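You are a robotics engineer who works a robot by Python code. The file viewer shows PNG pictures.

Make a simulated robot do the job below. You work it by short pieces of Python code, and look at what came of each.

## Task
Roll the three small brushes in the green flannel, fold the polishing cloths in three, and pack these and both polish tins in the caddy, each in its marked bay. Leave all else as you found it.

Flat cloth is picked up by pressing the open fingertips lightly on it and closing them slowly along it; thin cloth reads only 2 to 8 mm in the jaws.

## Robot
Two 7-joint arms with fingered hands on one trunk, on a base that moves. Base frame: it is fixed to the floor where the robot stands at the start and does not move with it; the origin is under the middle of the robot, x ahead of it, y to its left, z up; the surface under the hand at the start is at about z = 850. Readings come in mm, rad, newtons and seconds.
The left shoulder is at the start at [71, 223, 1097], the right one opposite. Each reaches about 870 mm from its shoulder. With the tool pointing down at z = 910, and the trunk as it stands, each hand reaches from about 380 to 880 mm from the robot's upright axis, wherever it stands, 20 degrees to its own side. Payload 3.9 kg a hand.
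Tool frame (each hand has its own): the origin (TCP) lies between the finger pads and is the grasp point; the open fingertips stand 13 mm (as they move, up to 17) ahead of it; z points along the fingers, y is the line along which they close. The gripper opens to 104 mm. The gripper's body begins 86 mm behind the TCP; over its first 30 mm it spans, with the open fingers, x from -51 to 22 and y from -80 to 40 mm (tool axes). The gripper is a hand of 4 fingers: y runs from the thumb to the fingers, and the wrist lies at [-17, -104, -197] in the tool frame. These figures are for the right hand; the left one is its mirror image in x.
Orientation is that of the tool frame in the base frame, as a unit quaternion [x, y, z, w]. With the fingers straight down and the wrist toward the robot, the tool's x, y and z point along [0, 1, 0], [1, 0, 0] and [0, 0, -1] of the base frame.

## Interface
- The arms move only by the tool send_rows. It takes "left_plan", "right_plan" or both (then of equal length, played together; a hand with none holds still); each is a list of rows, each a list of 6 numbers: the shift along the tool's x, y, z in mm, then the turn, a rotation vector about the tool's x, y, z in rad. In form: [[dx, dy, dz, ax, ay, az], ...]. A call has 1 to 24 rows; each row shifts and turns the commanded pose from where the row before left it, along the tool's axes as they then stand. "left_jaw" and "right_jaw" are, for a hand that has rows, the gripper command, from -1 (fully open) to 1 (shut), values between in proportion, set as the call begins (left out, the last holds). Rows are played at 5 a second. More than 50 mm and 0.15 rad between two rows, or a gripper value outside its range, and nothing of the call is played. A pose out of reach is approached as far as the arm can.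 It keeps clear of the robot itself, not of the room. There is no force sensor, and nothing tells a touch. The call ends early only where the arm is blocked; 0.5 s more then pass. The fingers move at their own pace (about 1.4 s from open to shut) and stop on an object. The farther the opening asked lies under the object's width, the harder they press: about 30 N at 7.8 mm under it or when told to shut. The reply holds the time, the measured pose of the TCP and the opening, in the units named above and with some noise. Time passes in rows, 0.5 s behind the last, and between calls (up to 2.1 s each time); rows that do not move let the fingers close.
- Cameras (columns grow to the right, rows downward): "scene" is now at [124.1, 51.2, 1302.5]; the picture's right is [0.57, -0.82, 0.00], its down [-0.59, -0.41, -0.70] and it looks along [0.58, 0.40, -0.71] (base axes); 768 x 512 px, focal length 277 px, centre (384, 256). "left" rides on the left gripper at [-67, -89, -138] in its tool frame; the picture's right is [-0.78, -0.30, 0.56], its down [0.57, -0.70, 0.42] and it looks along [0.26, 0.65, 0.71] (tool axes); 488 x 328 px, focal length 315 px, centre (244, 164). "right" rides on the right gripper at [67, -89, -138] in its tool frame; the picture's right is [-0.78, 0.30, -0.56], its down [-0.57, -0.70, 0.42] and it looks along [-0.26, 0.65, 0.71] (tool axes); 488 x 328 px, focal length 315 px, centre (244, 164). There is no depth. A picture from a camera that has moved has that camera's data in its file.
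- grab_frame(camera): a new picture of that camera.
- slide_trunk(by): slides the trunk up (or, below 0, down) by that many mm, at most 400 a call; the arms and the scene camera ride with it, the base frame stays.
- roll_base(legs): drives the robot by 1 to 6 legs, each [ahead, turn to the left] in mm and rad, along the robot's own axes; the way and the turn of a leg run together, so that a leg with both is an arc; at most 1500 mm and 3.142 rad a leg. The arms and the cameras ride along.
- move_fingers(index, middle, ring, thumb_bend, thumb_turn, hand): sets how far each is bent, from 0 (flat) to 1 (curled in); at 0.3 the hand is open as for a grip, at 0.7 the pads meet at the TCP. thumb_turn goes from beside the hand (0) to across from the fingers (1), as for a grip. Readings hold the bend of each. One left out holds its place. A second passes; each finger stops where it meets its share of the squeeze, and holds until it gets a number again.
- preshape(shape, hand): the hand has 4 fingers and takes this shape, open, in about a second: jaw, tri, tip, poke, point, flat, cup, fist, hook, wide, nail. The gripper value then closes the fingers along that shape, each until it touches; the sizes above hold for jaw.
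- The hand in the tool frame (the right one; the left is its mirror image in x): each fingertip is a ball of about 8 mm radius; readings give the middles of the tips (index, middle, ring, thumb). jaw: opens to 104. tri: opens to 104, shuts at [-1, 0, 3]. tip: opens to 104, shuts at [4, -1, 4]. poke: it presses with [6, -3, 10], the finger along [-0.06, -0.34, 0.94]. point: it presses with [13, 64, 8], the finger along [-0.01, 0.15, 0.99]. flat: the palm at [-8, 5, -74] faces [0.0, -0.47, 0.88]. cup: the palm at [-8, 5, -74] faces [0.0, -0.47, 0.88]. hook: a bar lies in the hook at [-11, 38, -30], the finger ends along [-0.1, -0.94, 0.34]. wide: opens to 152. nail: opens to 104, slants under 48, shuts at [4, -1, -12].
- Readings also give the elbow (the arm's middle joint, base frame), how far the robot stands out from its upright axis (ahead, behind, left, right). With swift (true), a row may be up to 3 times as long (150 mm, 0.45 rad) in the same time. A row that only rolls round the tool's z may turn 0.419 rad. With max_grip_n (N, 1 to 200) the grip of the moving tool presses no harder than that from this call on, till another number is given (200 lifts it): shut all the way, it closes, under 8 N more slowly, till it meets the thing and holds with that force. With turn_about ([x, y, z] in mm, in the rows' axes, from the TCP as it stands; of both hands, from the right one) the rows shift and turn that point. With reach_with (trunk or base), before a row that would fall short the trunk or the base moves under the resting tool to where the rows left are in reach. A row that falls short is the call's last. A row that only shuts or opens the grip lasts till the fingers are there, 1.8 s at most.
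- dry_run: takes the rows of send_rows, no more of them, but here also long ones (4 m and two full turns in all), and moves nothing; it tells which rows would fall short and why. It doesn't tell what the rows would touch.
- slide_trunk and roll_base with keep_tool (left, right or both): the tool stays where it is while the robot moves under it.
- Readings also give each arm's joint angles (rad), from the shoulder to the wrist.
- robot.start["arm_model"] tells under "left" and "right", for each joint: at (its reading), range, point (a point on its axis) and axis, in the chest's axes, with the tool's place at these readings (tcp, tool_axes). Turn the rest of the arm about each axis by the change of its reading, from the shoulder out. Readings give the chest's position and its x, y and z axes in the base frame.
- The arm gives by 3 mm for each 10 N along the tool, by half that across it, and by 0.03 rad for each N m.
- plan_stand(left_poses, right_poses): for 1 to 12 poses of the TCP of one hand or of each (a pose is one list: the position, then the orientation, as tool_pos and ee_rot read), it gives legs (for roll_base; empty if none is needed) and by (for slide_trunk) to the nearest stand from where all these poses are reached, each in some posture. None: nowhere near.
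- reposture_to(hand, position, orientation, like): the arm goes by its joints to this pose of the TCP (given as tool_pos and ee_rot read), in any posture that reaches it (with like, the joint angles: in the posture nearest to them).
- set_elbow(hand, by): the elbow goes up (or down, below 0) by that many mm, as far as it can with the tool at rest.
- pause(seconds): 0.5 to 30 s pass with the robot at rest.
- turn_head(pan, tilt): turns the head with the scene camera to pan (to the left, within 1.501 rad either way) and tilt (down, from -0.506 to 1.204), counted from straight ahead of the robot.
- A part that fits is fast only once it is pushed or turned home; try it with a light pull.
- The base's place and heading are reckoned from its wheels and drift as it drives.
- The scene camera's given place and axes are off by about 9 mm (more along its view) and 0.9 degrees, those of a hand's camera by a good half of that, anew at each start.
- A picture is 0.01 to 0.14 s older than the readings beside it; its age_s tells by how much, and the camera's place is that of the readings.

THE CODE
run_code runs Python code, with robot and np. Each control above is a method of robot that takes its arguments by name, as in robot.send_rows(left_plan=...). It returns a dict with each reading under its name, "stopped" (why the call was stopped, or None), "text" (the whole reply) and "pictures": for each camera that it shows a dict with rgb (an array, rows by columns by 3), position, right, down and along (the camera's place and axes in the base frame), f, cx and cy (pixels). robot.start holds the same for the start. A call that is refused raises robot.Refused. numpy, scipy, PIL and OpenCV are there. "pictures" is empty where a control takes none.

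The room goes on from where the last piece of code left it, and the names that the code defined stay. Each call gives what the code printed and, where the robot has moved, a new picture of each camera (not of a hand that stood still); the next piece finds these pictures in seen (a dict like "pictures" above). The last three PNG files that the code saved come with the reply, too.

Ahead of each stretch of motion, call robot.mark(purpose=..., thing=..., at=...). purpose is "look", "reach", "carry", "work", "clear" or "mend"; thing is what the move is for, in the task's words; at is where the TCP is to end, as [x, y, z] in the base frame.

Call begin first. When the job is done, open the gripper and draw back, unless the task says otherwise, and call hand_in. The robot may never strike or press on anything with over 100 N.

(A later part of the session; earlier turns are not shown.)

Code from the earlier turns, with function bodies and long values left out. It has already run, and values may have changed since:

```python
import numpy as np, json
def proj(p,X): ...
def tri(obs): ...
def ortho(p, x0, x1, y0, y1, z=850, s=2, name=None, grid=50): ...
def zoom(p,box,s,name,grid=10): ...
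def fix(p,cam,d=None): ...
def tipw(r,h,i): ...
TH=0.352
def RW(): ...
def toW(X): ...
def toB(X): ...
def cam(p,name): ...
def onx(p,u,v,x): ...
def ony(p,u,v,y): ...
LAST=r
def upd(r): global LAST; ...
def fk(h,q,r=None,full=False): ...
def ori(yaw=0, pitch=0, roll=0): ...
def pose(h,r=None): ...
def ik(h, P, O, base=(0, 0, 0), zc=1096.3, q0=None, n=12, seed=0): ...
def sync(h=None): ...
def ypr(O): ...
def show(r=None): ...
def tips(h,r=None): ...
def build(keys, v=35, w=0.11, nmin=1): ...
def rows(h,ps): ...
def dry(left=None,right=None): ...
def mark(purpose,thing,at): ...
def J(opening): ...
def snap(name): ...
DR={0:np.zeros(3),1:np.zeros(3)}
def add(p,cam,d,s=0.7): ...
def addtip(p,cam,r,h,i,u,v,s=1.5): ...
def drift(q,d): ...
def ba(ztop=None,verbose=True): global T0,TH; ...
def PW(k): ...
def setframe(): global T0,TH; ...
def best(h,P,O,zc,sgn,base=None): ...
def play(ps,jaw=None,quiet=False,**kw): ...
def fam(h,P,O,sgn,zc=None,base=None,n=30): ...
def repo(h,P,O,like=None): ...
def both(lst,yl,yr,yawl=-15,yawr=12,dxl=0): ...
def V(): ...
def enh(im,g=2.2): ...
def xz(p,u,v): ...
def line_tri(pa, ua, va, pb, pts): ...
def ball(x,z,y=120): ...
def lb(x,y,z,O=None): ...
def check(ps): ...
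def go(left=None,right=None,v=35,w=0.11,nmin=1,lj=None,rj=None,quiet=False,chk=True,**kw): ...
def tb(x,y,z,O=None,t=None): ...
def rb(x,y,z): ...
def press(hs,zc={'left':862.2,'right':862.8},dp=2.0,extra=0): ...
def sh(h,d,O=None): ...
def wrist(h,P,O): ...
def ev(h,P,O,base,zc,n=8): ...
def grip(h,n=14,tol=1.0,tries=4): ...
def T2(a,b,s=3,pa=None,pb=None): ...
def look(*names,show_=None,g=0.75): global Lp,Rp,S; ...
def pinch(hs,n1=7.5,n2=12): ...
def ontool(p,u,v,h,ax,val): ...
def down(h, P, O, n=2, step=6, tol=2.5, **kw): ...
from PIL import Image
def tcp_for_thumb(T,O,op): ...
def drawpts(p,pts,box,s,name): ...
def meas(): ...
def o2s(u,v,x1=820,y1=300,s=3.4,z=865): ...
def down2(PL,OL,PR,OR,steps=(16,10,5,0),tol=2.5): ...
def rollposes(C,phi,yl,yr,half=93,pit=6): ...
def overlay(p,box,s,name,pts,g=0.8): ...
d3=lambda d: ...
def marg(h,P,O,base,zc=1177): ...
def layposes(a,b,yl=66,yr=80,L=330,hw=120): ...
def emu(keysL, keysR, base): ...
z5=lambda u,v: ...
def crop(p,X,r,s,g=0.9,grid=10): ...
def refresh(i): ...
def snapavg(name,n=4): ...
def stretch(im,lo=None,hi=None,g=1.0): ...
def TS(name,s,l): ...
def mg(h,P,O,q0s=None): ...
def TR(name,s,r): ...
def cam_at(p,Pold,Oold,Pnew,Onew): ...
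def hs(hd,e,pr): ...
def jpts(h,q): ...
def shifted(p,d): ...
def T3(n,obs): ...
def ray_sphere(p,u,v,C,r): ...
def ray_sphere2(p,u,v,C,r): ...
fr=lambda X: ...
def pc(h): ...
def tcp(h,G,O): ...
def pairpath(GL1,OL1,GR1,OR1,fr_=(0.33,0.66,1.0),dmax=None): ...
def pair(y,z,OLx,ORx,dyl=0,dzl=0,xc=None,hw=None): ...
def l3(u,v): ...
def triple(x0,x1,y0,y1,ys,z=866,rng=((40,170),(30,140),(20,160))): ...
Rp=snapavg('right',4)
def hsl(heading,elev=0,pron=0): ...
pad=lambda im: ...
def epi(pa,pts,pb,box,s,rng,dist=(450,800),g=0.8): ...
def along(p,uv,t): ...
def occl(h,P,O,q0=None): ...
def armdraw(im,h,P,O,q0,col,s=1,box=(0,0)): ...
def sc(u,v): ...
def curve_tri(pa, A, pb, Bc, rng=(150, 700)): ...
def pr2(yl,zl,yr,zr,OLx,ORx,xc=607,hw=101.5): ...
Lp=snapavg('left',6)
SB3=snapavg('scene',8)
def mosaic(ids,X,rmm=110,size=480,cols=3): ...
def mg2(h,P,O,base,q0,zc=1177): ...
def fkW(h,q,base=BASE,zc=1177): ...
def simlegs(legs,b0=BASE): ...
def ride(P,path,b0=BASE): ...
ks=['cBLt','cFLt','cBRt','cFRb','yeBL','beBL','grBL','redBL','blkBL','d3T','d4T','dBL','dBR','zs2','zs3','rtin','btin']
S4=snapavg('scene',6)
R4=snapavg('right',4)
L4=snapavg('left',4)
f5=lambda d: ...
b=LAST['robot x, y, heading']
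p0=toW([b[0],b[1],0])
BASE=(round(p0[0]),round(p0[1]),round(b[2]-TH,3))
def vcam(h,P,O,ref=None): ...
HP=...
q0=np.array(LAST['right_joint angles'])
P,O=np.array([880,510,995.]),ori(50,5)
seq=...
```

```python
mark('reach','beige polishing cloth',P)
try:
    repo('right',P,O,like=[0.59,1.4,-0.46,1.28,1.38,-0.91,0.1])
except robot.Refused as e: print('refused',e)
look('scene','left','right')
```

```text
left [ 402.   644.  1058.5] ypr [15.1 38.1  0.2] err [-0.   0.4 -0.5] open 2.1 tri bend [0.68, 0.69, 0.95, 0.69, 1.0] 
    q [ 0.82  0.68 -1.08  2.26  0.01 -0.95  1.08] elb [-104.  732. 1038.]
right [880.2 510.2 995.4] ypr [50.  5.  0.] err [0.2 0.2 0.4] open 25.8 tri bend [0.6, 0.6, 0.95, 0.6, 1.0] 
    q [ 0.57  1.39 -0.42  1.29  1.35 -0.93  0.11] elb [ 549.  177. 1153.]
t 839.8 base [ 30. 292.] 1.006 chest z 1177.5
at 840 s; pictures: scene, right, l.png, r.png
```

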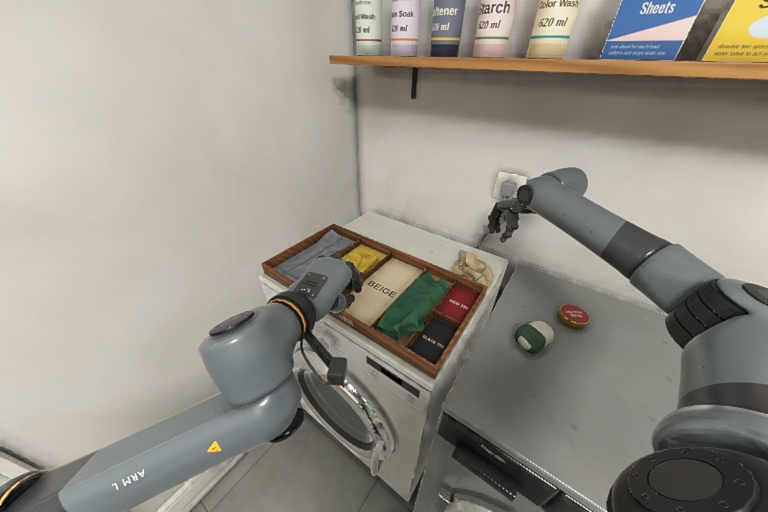

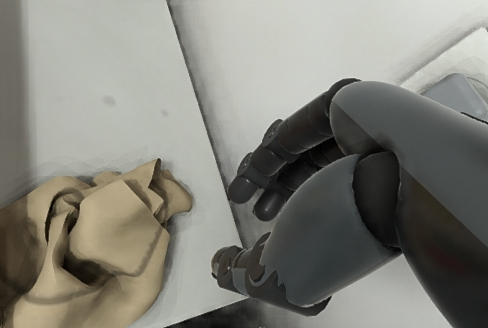

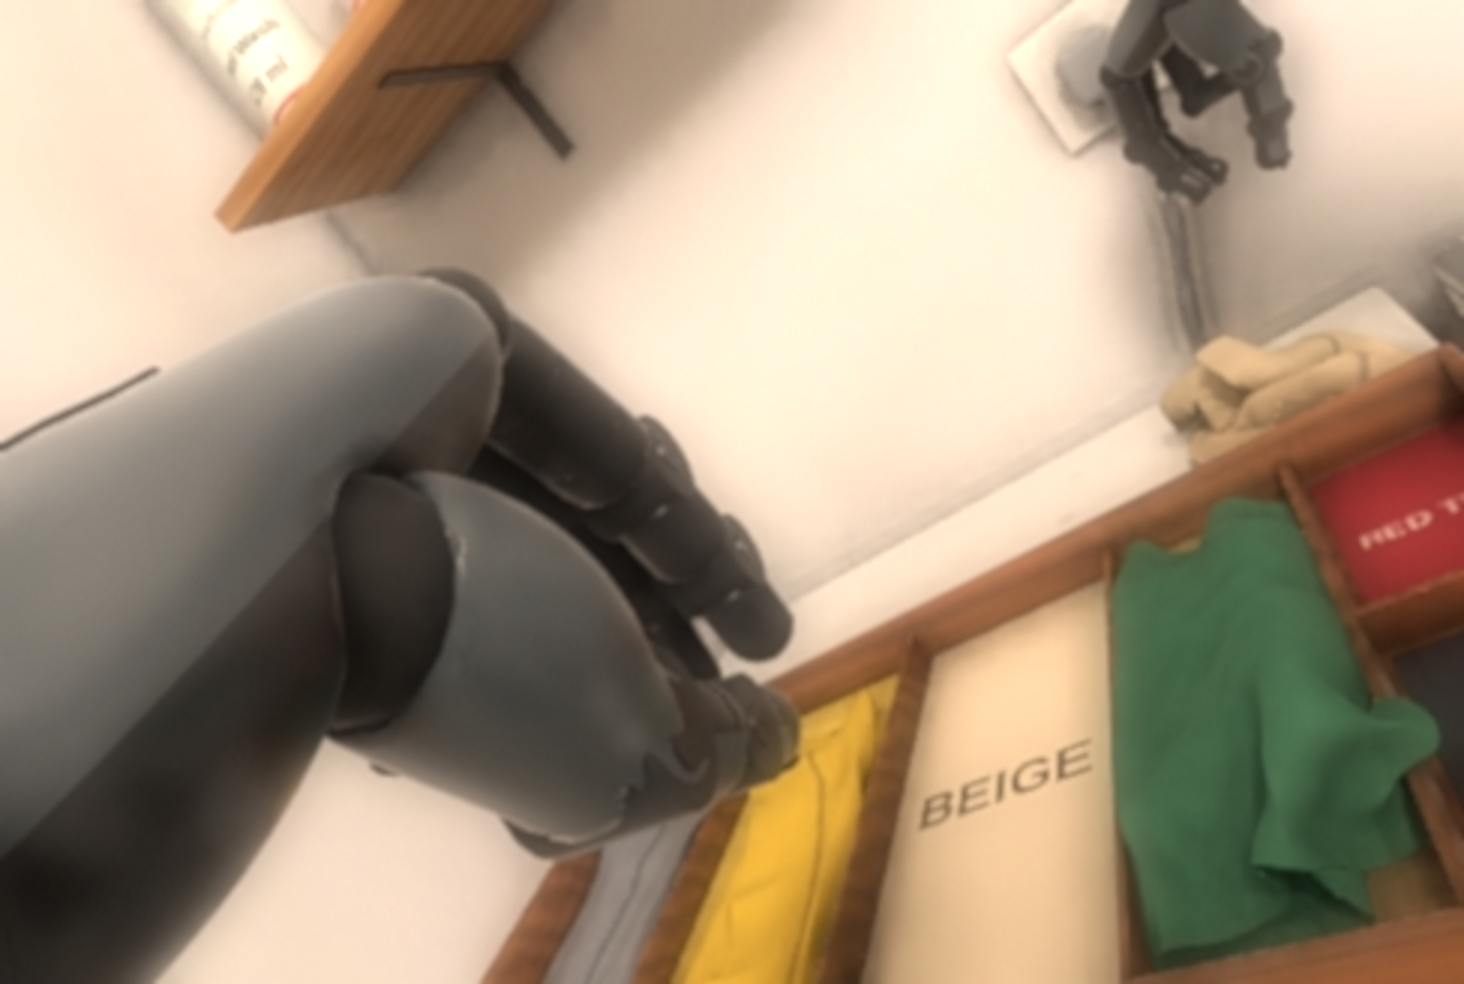

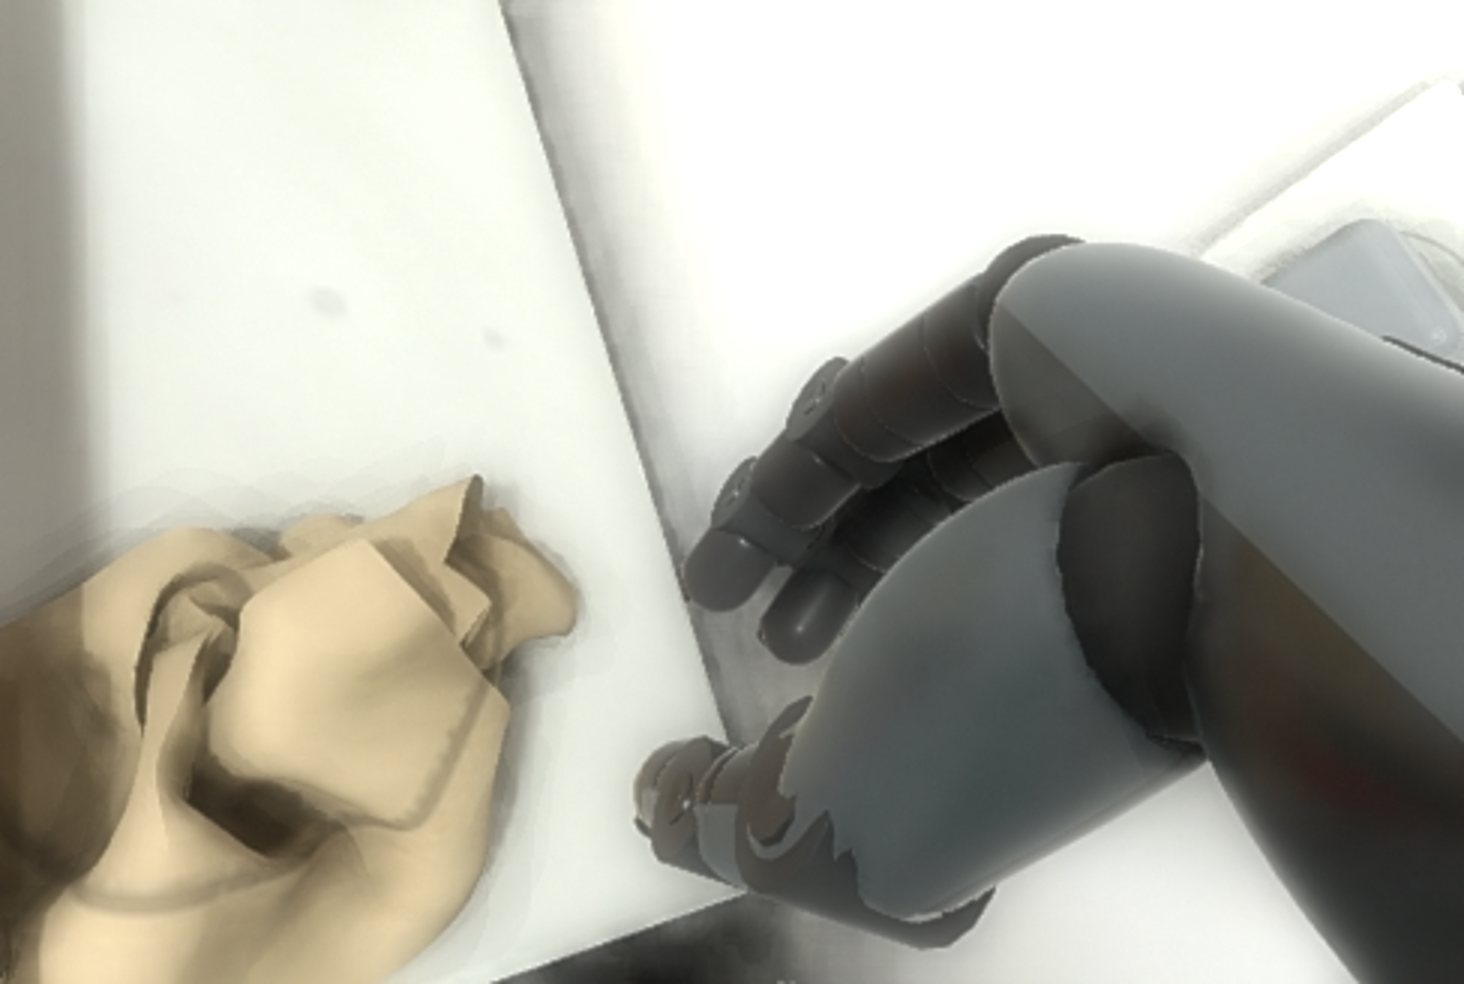

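```python
RB=snapavg('right',4); LB=snapavg('left',6); SB=snapavg('scene',6)
Image.fromarray(stretch(zoom(RB,(40,150,200,300),6.5,None,grid=5),40,210)).save('z.png')
A=[(122.3,179),(101,190),(82,201),(79,216),(70,234),(137,196),(152,215),(161,226),(138,275)]
Image.fromarray(epi(RB,A,LB,(380,100,470,160),15,(40,200),dist=(200,290))).save('l.png')
Image.fromarray(epi(RB,A,SB3,(515,268,575,318),18,(60,240),dist=(200,290))).save('s.png')
```

```text
at 840 s; pictures: z.png, l.png, s.png
```

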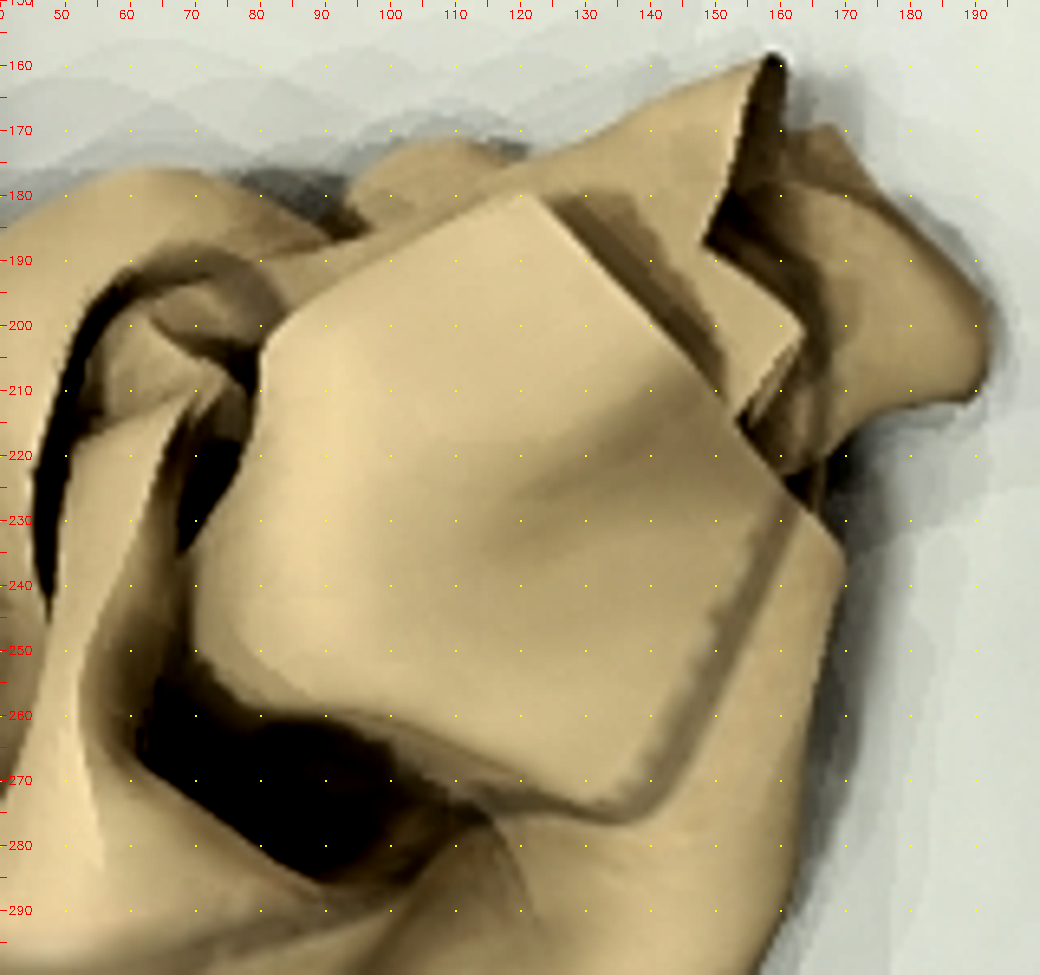

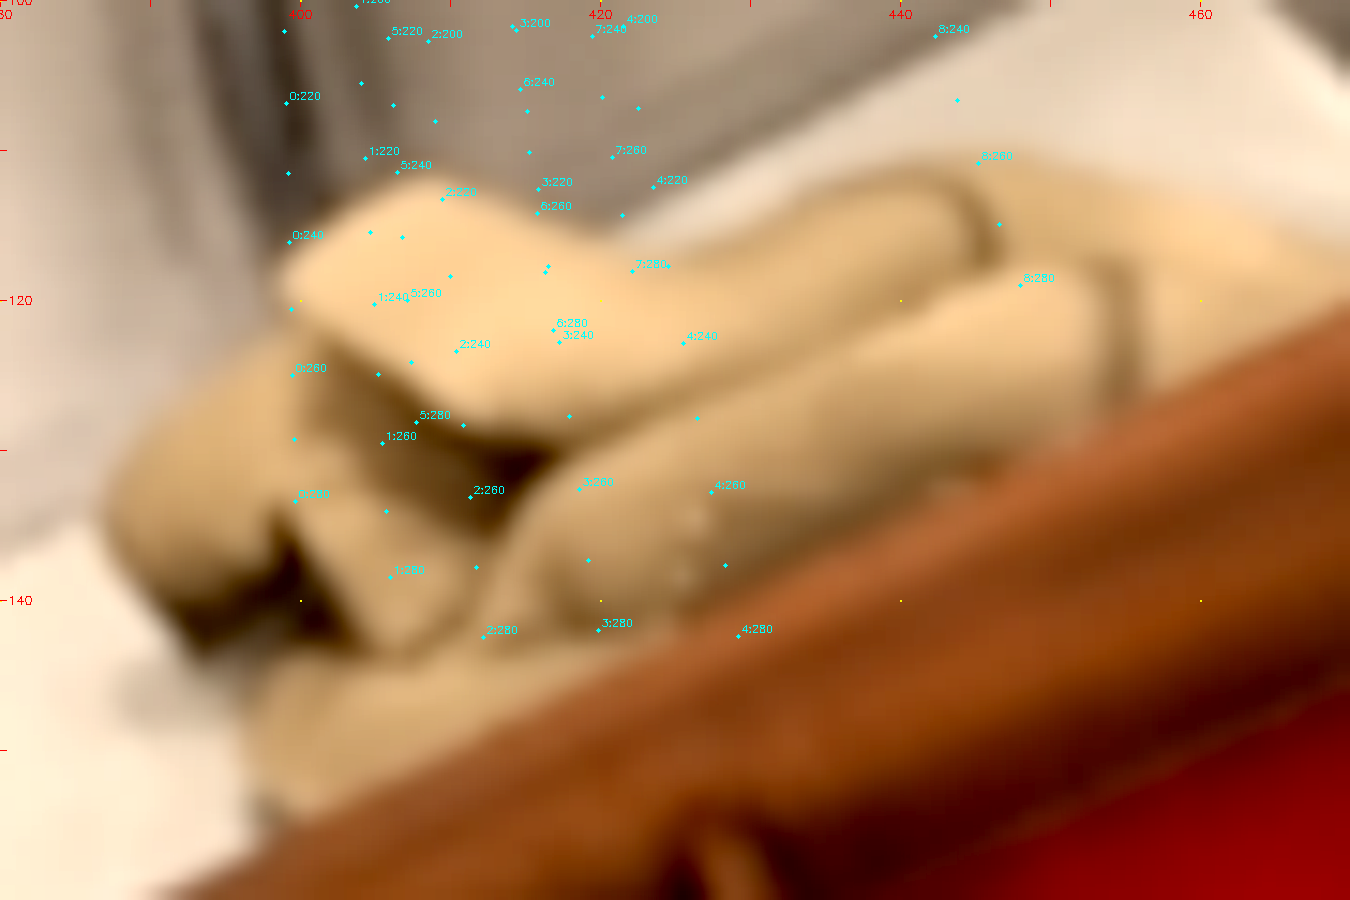

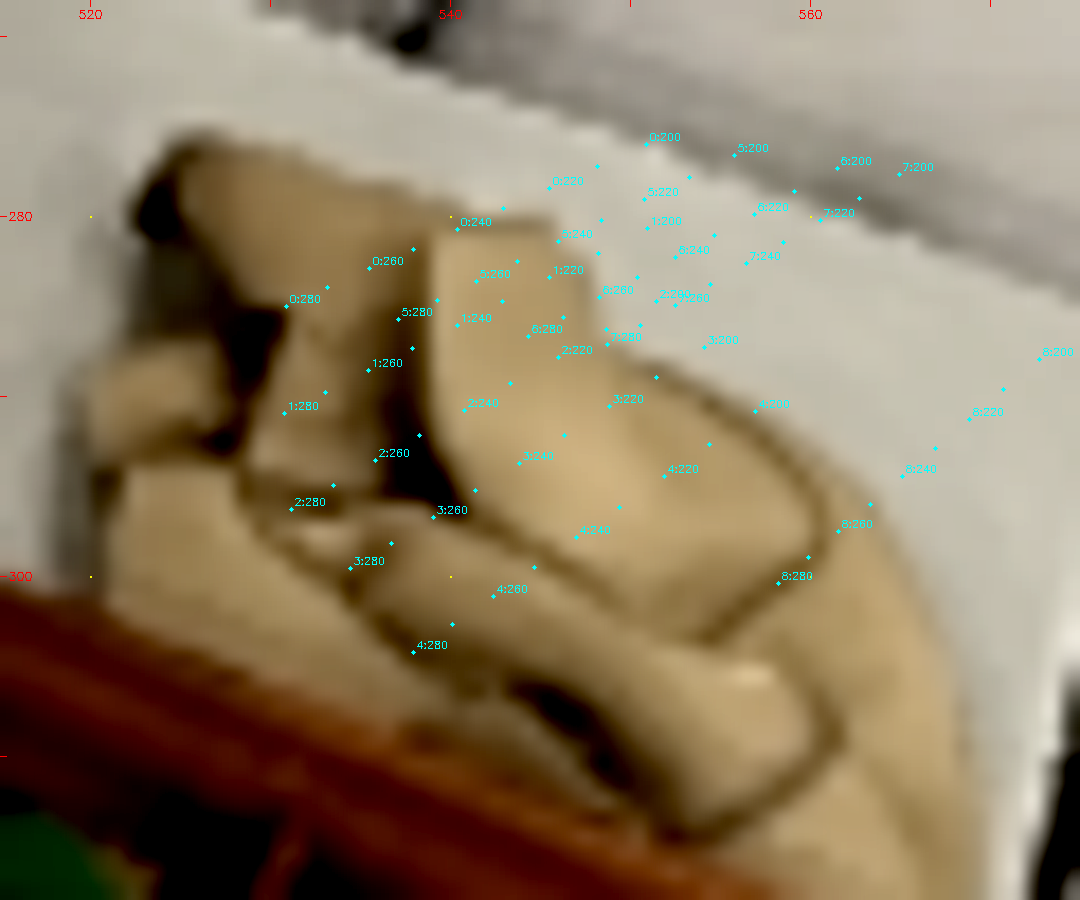

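```python
ts=[244,247,246,249,245,242,260,275,268]
XF=np.array([along(RB,a,t) for a,t in zip(A,ts)]); print(XF.round(1))
print(np.linalg.norm(np.diff(XF[[0,5,6,7]],axis=0),axis=1).round(1), np.linalg.norm(np.diff(XF[[0,1,2,3]],axis=0),axis=1).round(1))
A2=[(158.5,158.5),(140,166),(122,175),(100,184),(148.5,187),(163,200),(108,172),(191,203)]
Image.fromarray(epi(RB,A2,LB,(380,100,470,160),15,(40,200),dist=(250,350))).save('l.png')
Image.fromarray(epi(RB,A2,SB3,(515,268,575,318),18,(60,240),dist=(250,350))).save('s.png')
```

```text
[[849.2 579.  919.1]
 [836.7 575.5 909.3]
 [824.8 570.  904.5]
 [823.4 561.8 897.6]
 [816.9 550.2 896.4]
 [857.6 565.2 918.7]
 [874.  555.5 901.7]
 [886.1 549.7 888.5]
 [863.7 516.7 878.7]]
[16.1 25.6 18.9] [16.2 14.  10.8]
at 840 s; pictures: l.png, s.png
```

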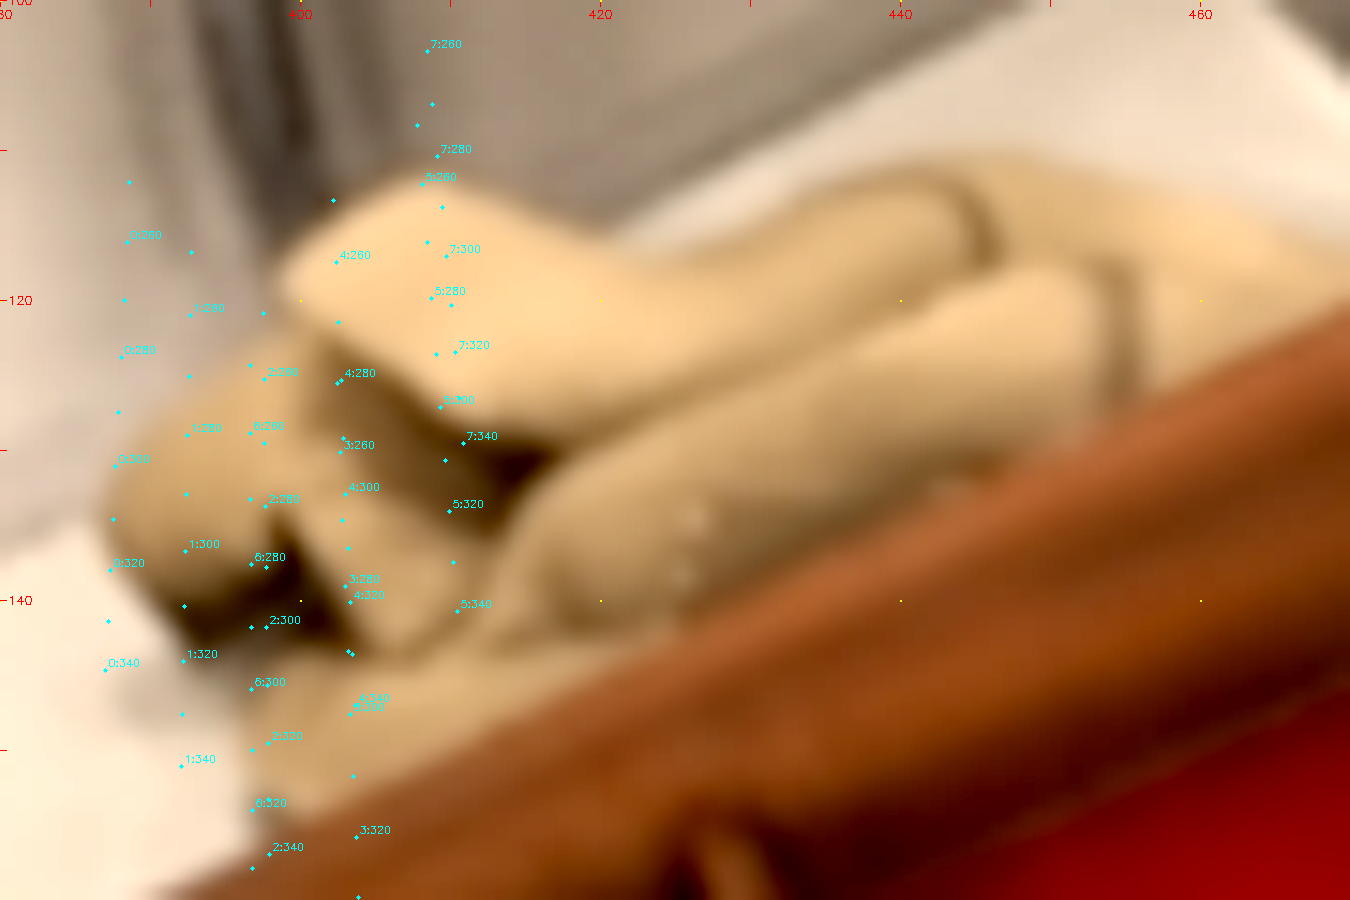

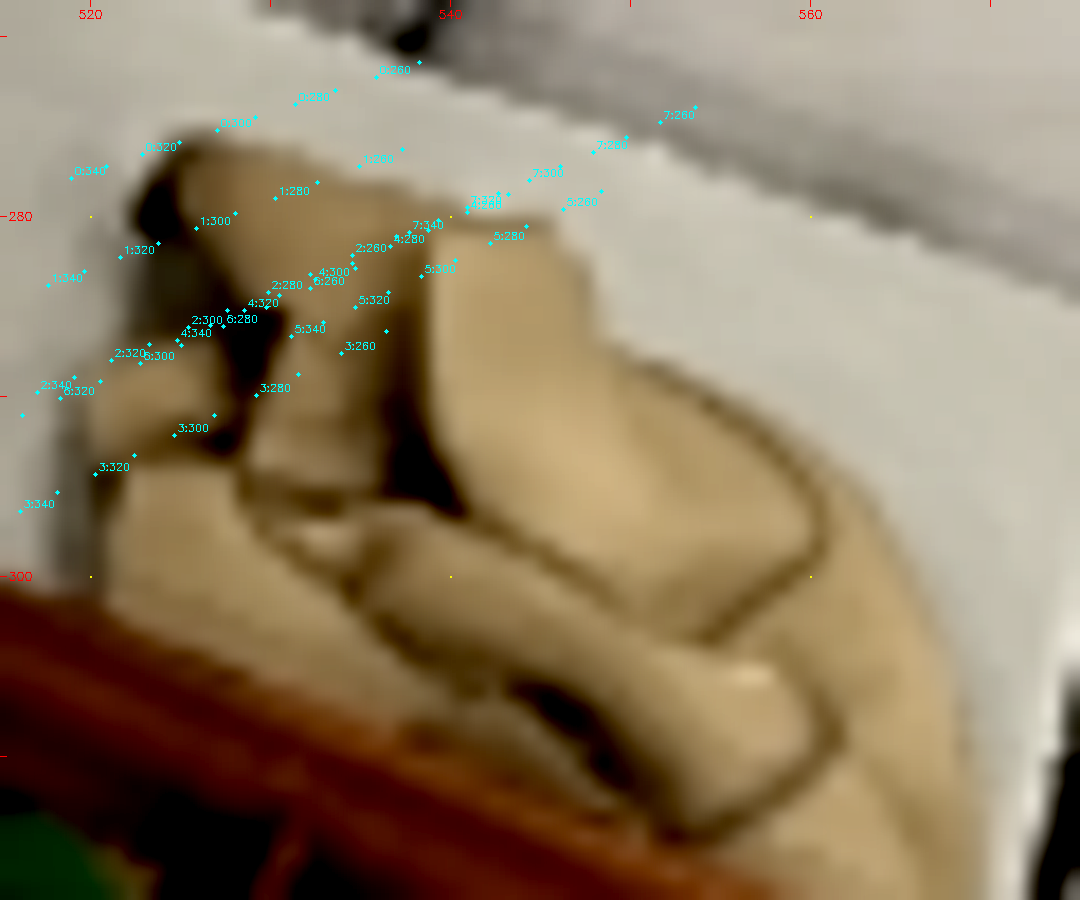

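```python
for a,t in zip(A2,(308,290,280,276,272,272,305,325)): print(a,along(RB,a,t).round())
C=XF[0]; es=XF[2]-C; es/=np.linalg.norm(es); el=XF[5]-C; el/=np.linalg.norm(el); nf=np.cross(es,el); nf/=np.linalg.norm(nf)
print(es.round(2),el.round(2),nf.round(2),np.degrees(np.arccos(es@el)))
def tipsat(P,O,op):
    y=op/2+8
    return {k:np.array(P,float)+O.apply(v) for k,v in (('idx',(8+op*0.04,y,4.5)),('mid',(-10.7,y,4)),('thumb',(0,-y,3)))}
def relflap(X): d=X-C; return np.array([d@es,d@el,d@nf]).round(1)
for O in (ori(80,-15,-20),ori(75,-20,-18),ori(70,-20,-15)):
    print('es,el,n in tool',O.inv().apply(es).round(2),O.inv().apply(el).round(2),O.inv().apply(nf).round(2))
    T=C+15*es+17*el+4*nf
    Pp=T-O.apply([0,-9,3]); print('TCP',Pp.round(1),mg2('right',Pp,O,BASE,LAST['right_joint angles']))
    for op in (36,18,2):
        print('  ',op,{k:(v.round().tolist(),relflap(v).tolist()) for k,v in tipsat(Pp,O,op).items()})
```

```text
(158.5, 158.5) [901. 616. 885.]
(140, 166) [879. 605. 890.]
(122, 175) [861. 597. 890.]
(100, 184) [845. 591. 886.]
(148.5, 187) [877. 581. 899.]
(163, 200) [887. 568. 899.]
(108, 172) [859. 612. 867.]
(191, 203) [935. 576. 866.]
[-0.82 -0.3  -0.49] [ 0.52 -0.86 -0.02] [-0.42 -0.27  0.87] 98.89692225962341
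es,el,n in tool [ 0.88 -0.37  0.31] [-0.61 -0.67  0.43] [ 0.05 -0.57 -0.82]
TCP [845.5 568.2 915.4] [(np.float64(0.92), [0.8, 1.1, -0.7, 1.1, 1.1, -1.1, -0.3], [546.0, 265.0, 1125.0])]
   36 {'idx': ([845.0, 593.0, 902.0], [8.1, -13.7, -16.8]), 'mid': ([863.0, 590.0, 909.0], [-9.7, -1.6, -17.3]), 'thumb': ([840.0, 543.0, 919.0], [18.7, 26.0, 13.7])}
   18 {'idx': ([843.0, 584.0, 904.0], [10.8, -7.3, -11.7]), 'mid': ([861.0, 581.0, 911.0], [-6.4, 4.3, -12.2]), 'thumb': ([842.0, 551.0, 917.0], [15.3, 20.0, 8.6])}
   2 {'idx': ([842.0, 577.0, 906.0], [13.2, -1.6, -7.2]), 'mid': ([859.0, 574.0, 913.0], [-3.4, 9.7, -7.6]), 'thumb': ([844.0, 559.0, 915.0], [12.4, 14.7, 4.0])}
es,el,n in tool [ 0.83 -0.39  0.4 ] [-0.68 -0.57  0.46] [ 0.05 -0.67 -0.74]
TCP [846.6 568.  914.6] [(np.float64(0.82), [0.9, 1.1, -0.8, 1.0, 1.1, -1.2, -0.3], [543.0, 298.0, 1129.0])]
   36 {'idx': ([848.0, 591.0, 899.0], [7.2, -10.9, -20.0]), 'mid': ([866.0, 587.0, 906.0], [-9.7, 2.5, -20.6]), 'thumb': ([838.0, 544.0, 920.0], [19.0, 24.4, 15.3])}
   18 {'idx': ([845.0, 583.0, 902.0], [10.1, -5.3, -14.0]), 'mid': ([863.0, 579.0, 909.0], [-6.2, 7.6, -14.6]), 'thumb': ([841.0, 552.0, 917.0], [15.5, 19.2, 9.3])}
   2 {'idx': ([843.0, 576.0, 905.0], [12.7, -0.3, -8.7]), 'mid': ([860.0, 572.0, 911.0], [-3.1, 12.2, -9.2]), 'thumb': ([844.0, 559.0, 915.0], [12.4, 14.7, 4.0])}
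es,el,n in tool [ 0.77 -0.43  0.47] [-0.75 -0.51  0.42] [ 0.06 -0.69 -0.72]
TCP [847.3 567.7 914.6] [(np.float64(0.79), [1.0, 1.0, -0.8, 0.9, 1.1, -1.2, -0.2], [541.0, 312.0, 1132.0])]
   36 {'idx': ([850.0, 591.0, 899.0], [5.4, -9.7, -20.5]), 'mid': ([868.0, 585.0, 905.0], [-10.3, 5.1, -21.5]), 'thumb': ([837.0, 544.0, 920.0], [19.6, 23.4, 15.7])}
   18 {'idx': ([847.0, 583.0, 903.0], [8.7, -4.6, -14.4]), 'mid': ([864.0, 577.0, 908.0], [-6.5, 9.7, -15.3]), 'thumb': ([841.0, 552.0, 918.0], [15.8, 18.8, 9.5])}
   2 {'idx': ([844.0, 576.0, 905.0], [11.6, 0.0, -8.9]), 'mid': ([861.0, 570.0, 911.0], [-3.1, 13.8, -9.8]), 'thumb': ([844.0, 559.0, 915.0], [12.4, 14.7, 4.0])}
at 840 s; pictures: none, as the robot has not moved
```

```python
OB=ori(80,-15,-20)
T=C+19*es+22*el+3*nf; PB=T-OB.apply([0,-9,3]); print(PB.round(1))
pre=PB+OB.apply([0,9,-34])
mark('reach','beige polishing cloth',PB)
go(right=[(pre+[8,-10,22],ori(72,-9,-13)),(pre,OB)],v=25,rj=J(40))
look('right','left')
print({k:(v.round().tolist(),relflap(v).tolist()) for k,v in tipsat(PB,OB,40).items()})
pp={'C':C,'s1':XF[1],'s2':XF[2],'l1':XF[5],'G':C+13*es+13*el}
pp.update(tipsat(PB,OB,40))
overlay(Rp,(110,120,350,310),5,'z.png',pp)
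overlay(Lp,(350,50,488,170),8,'z2.png',pp)
```

```text
[845.2 563.  912.5]
left [ 402.   644.  1058.8] ypr [15.1 38.1  0.2] err [-0.   0.4 -0.2] open 2.1 tri bend [0.68, 0.69, 0.95, 0.69, 1.0] 
    q [ 0.82  0.68 -1.08  2.26  0.01 -0.95  1.08] elb [-104.  732. 1038.]
right [838.6 582.  940.9] ypr [ 79.8 -14.9 -19.7] err [ 0.6  0.  -0.2] open 38.7 tri bend [0.54, 0.55, 0.95, 0.57, 1.0] 
    q [ 0.88  1.13 -0.72  1.17  1.11 -1.14 -0.27] elb [ 552.  269. 1130.]
t 841.7 base [ 30. 292.] 1.006 chest z 1177.6
{'idx': ([845.0, 589.0, 898.0], [10.7, -10.8, -19.0]), 'mid': ([863.0, 586.0, 906.0], [-7.2, 1.4, -19.5]), 'thumb': ([839.0, 536.0, 917.0], [22.7, 31.7, 13.9])}
at 842 s; pictures: scene, right, l.png, z.png, z2.png
```

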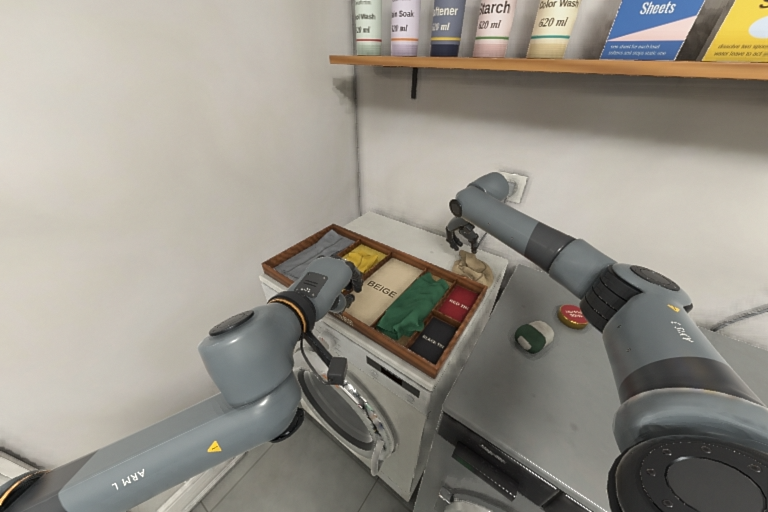

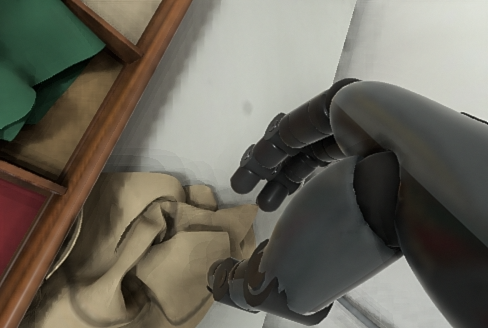

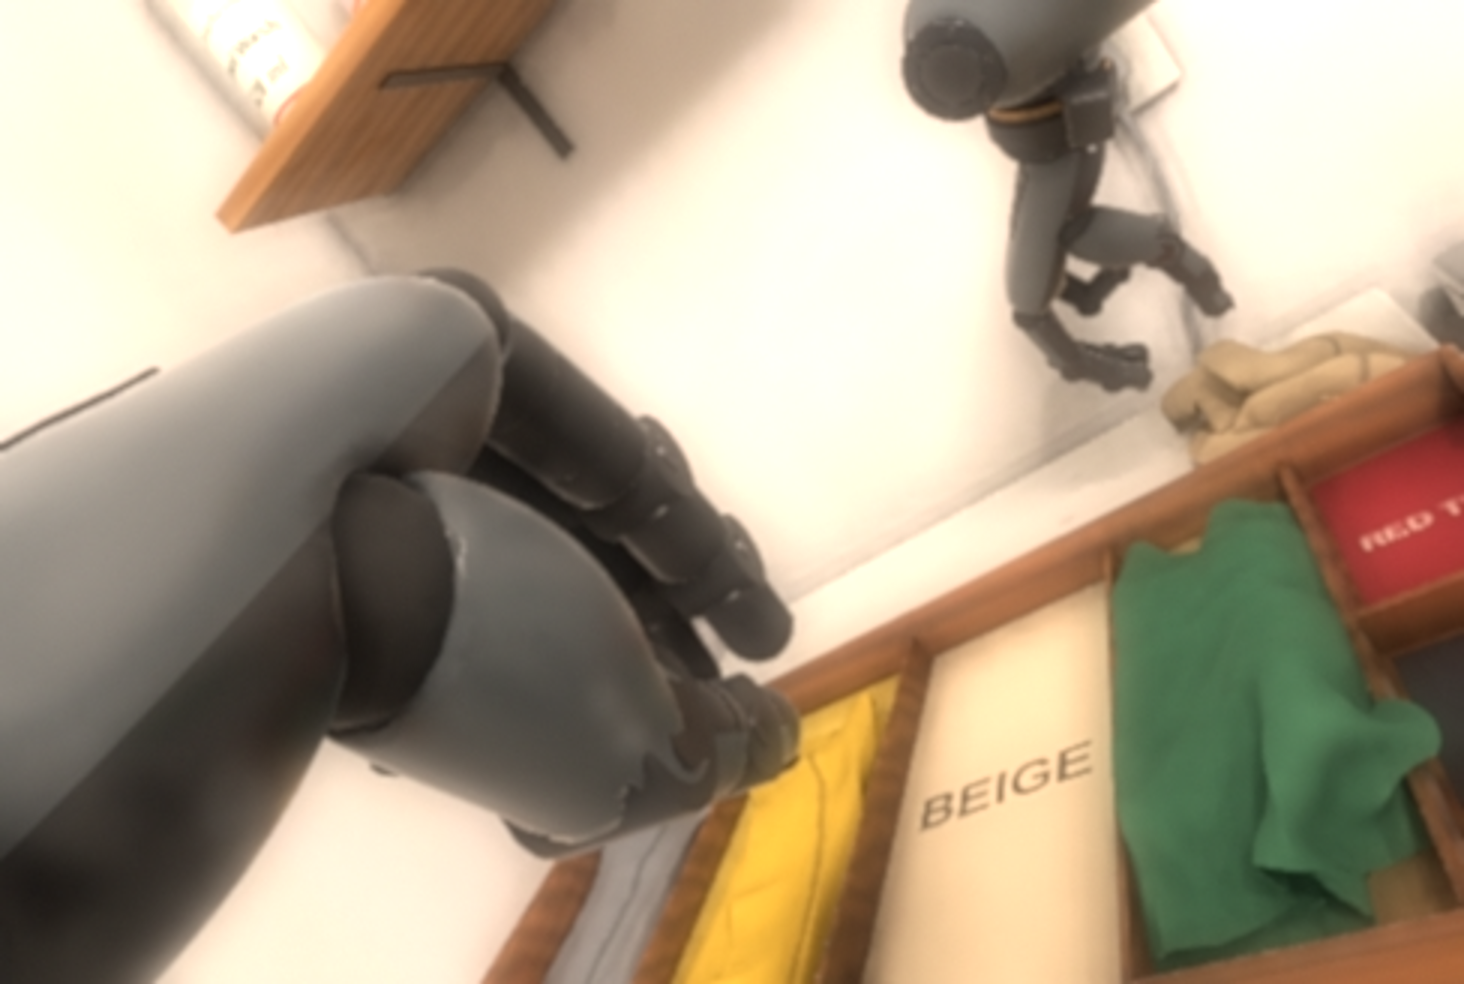

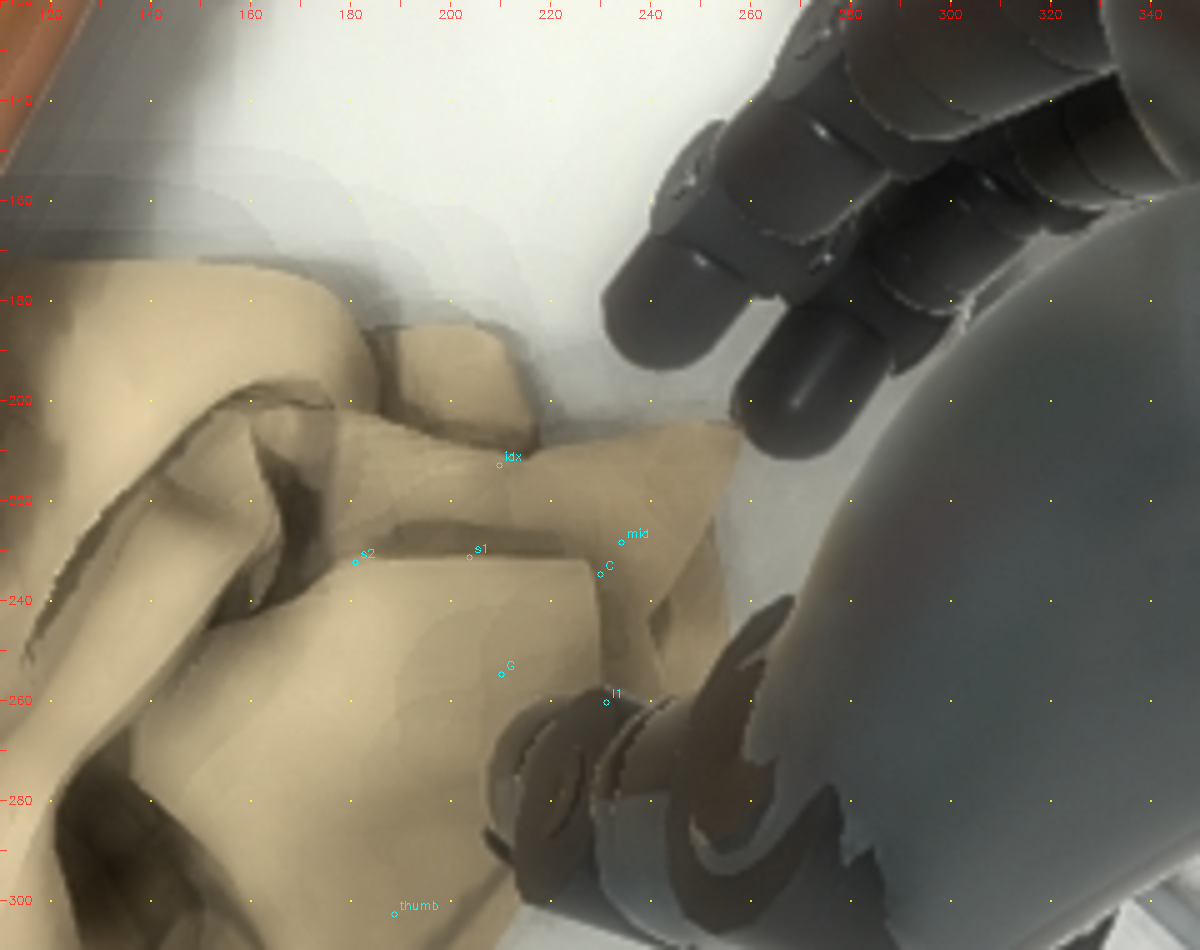

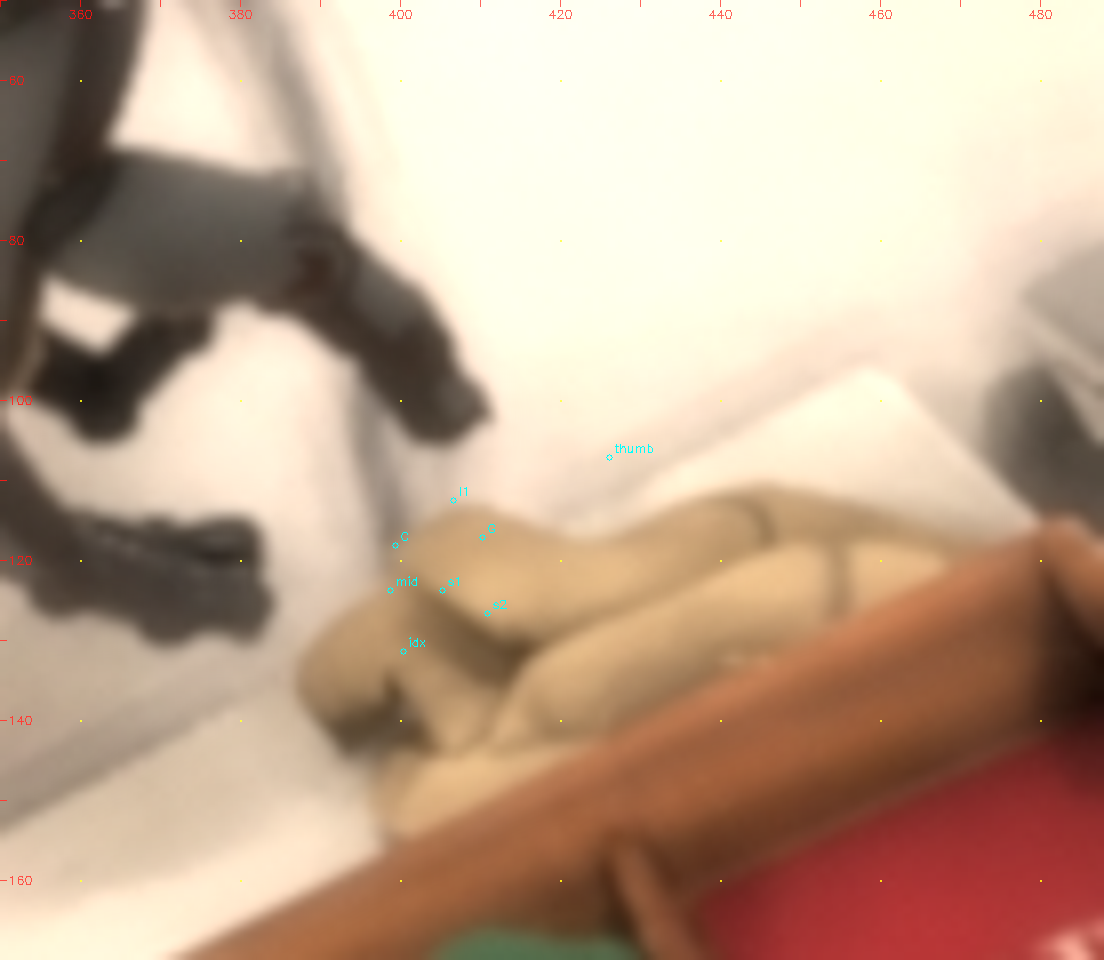

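```python
X,e=tri([(RB,122.3,179),(Rp,228,232),(LB,399,118)]); print(X.round(1),e)
PB=PB+(X-C)*[1,1,0.5]; print(PB.round(1))
go(right=[(PB+OB.apply([0,7,-4]),OB),(PB,OB)],v=11,nmin=4)
look('right'); r0=Rp
grip('right',15)
look('right','left')
Image.fromarray(np.hstack([enh(zoom(r0,(140,130,320,320),4,None),0.75),enh(zoom(Rp,(140,130,320,320),4,None),0.75)])).save('z.png')
Image.fromarray(enh(zoom(Lp,(350,50,488,170),8,None),0.9)).save('l.png')
```

```text
[848.6 579.6 918.8] [array([-1.1, -0.5]), array([1.5, 1.5]), array([0.2, 0.4])]
[844.6 563.6 912.3]
left [ 402.2  643.8 1058.8] ypr [15.1 38.1  0.3] err [ 0.1  0.2 -0.2] open 2.1 tri bend [0.68, 0.69, 0.95, 0.69, 1.0] 
    q [ 0.82  0.68 -1.08  2.26  0.01 -0.95  1.08] elb [-104.  732. 1038.]
right [844.4 562.5 911.8] ypr [ 79.8 -14.9 -19.7] err [-0.2 -1.1 -0.5] open 38.7 tri bend [0.54, 0.55, 0.95, 0.57, 1.0] 
    q [ 0.8   1.14 -0.71  1.18  1.11 -1.09 -0.28] elb [ 550.  258. 1122.]
t 843.0 base [ 30. 292.] 1.006 chest z 1177.6
open 0.2 [0.7, 0.7, 0.95, 0.69, 1.0] 844.7
at 847 s; pictures: scene, right, r.png, z.png, l.png
```

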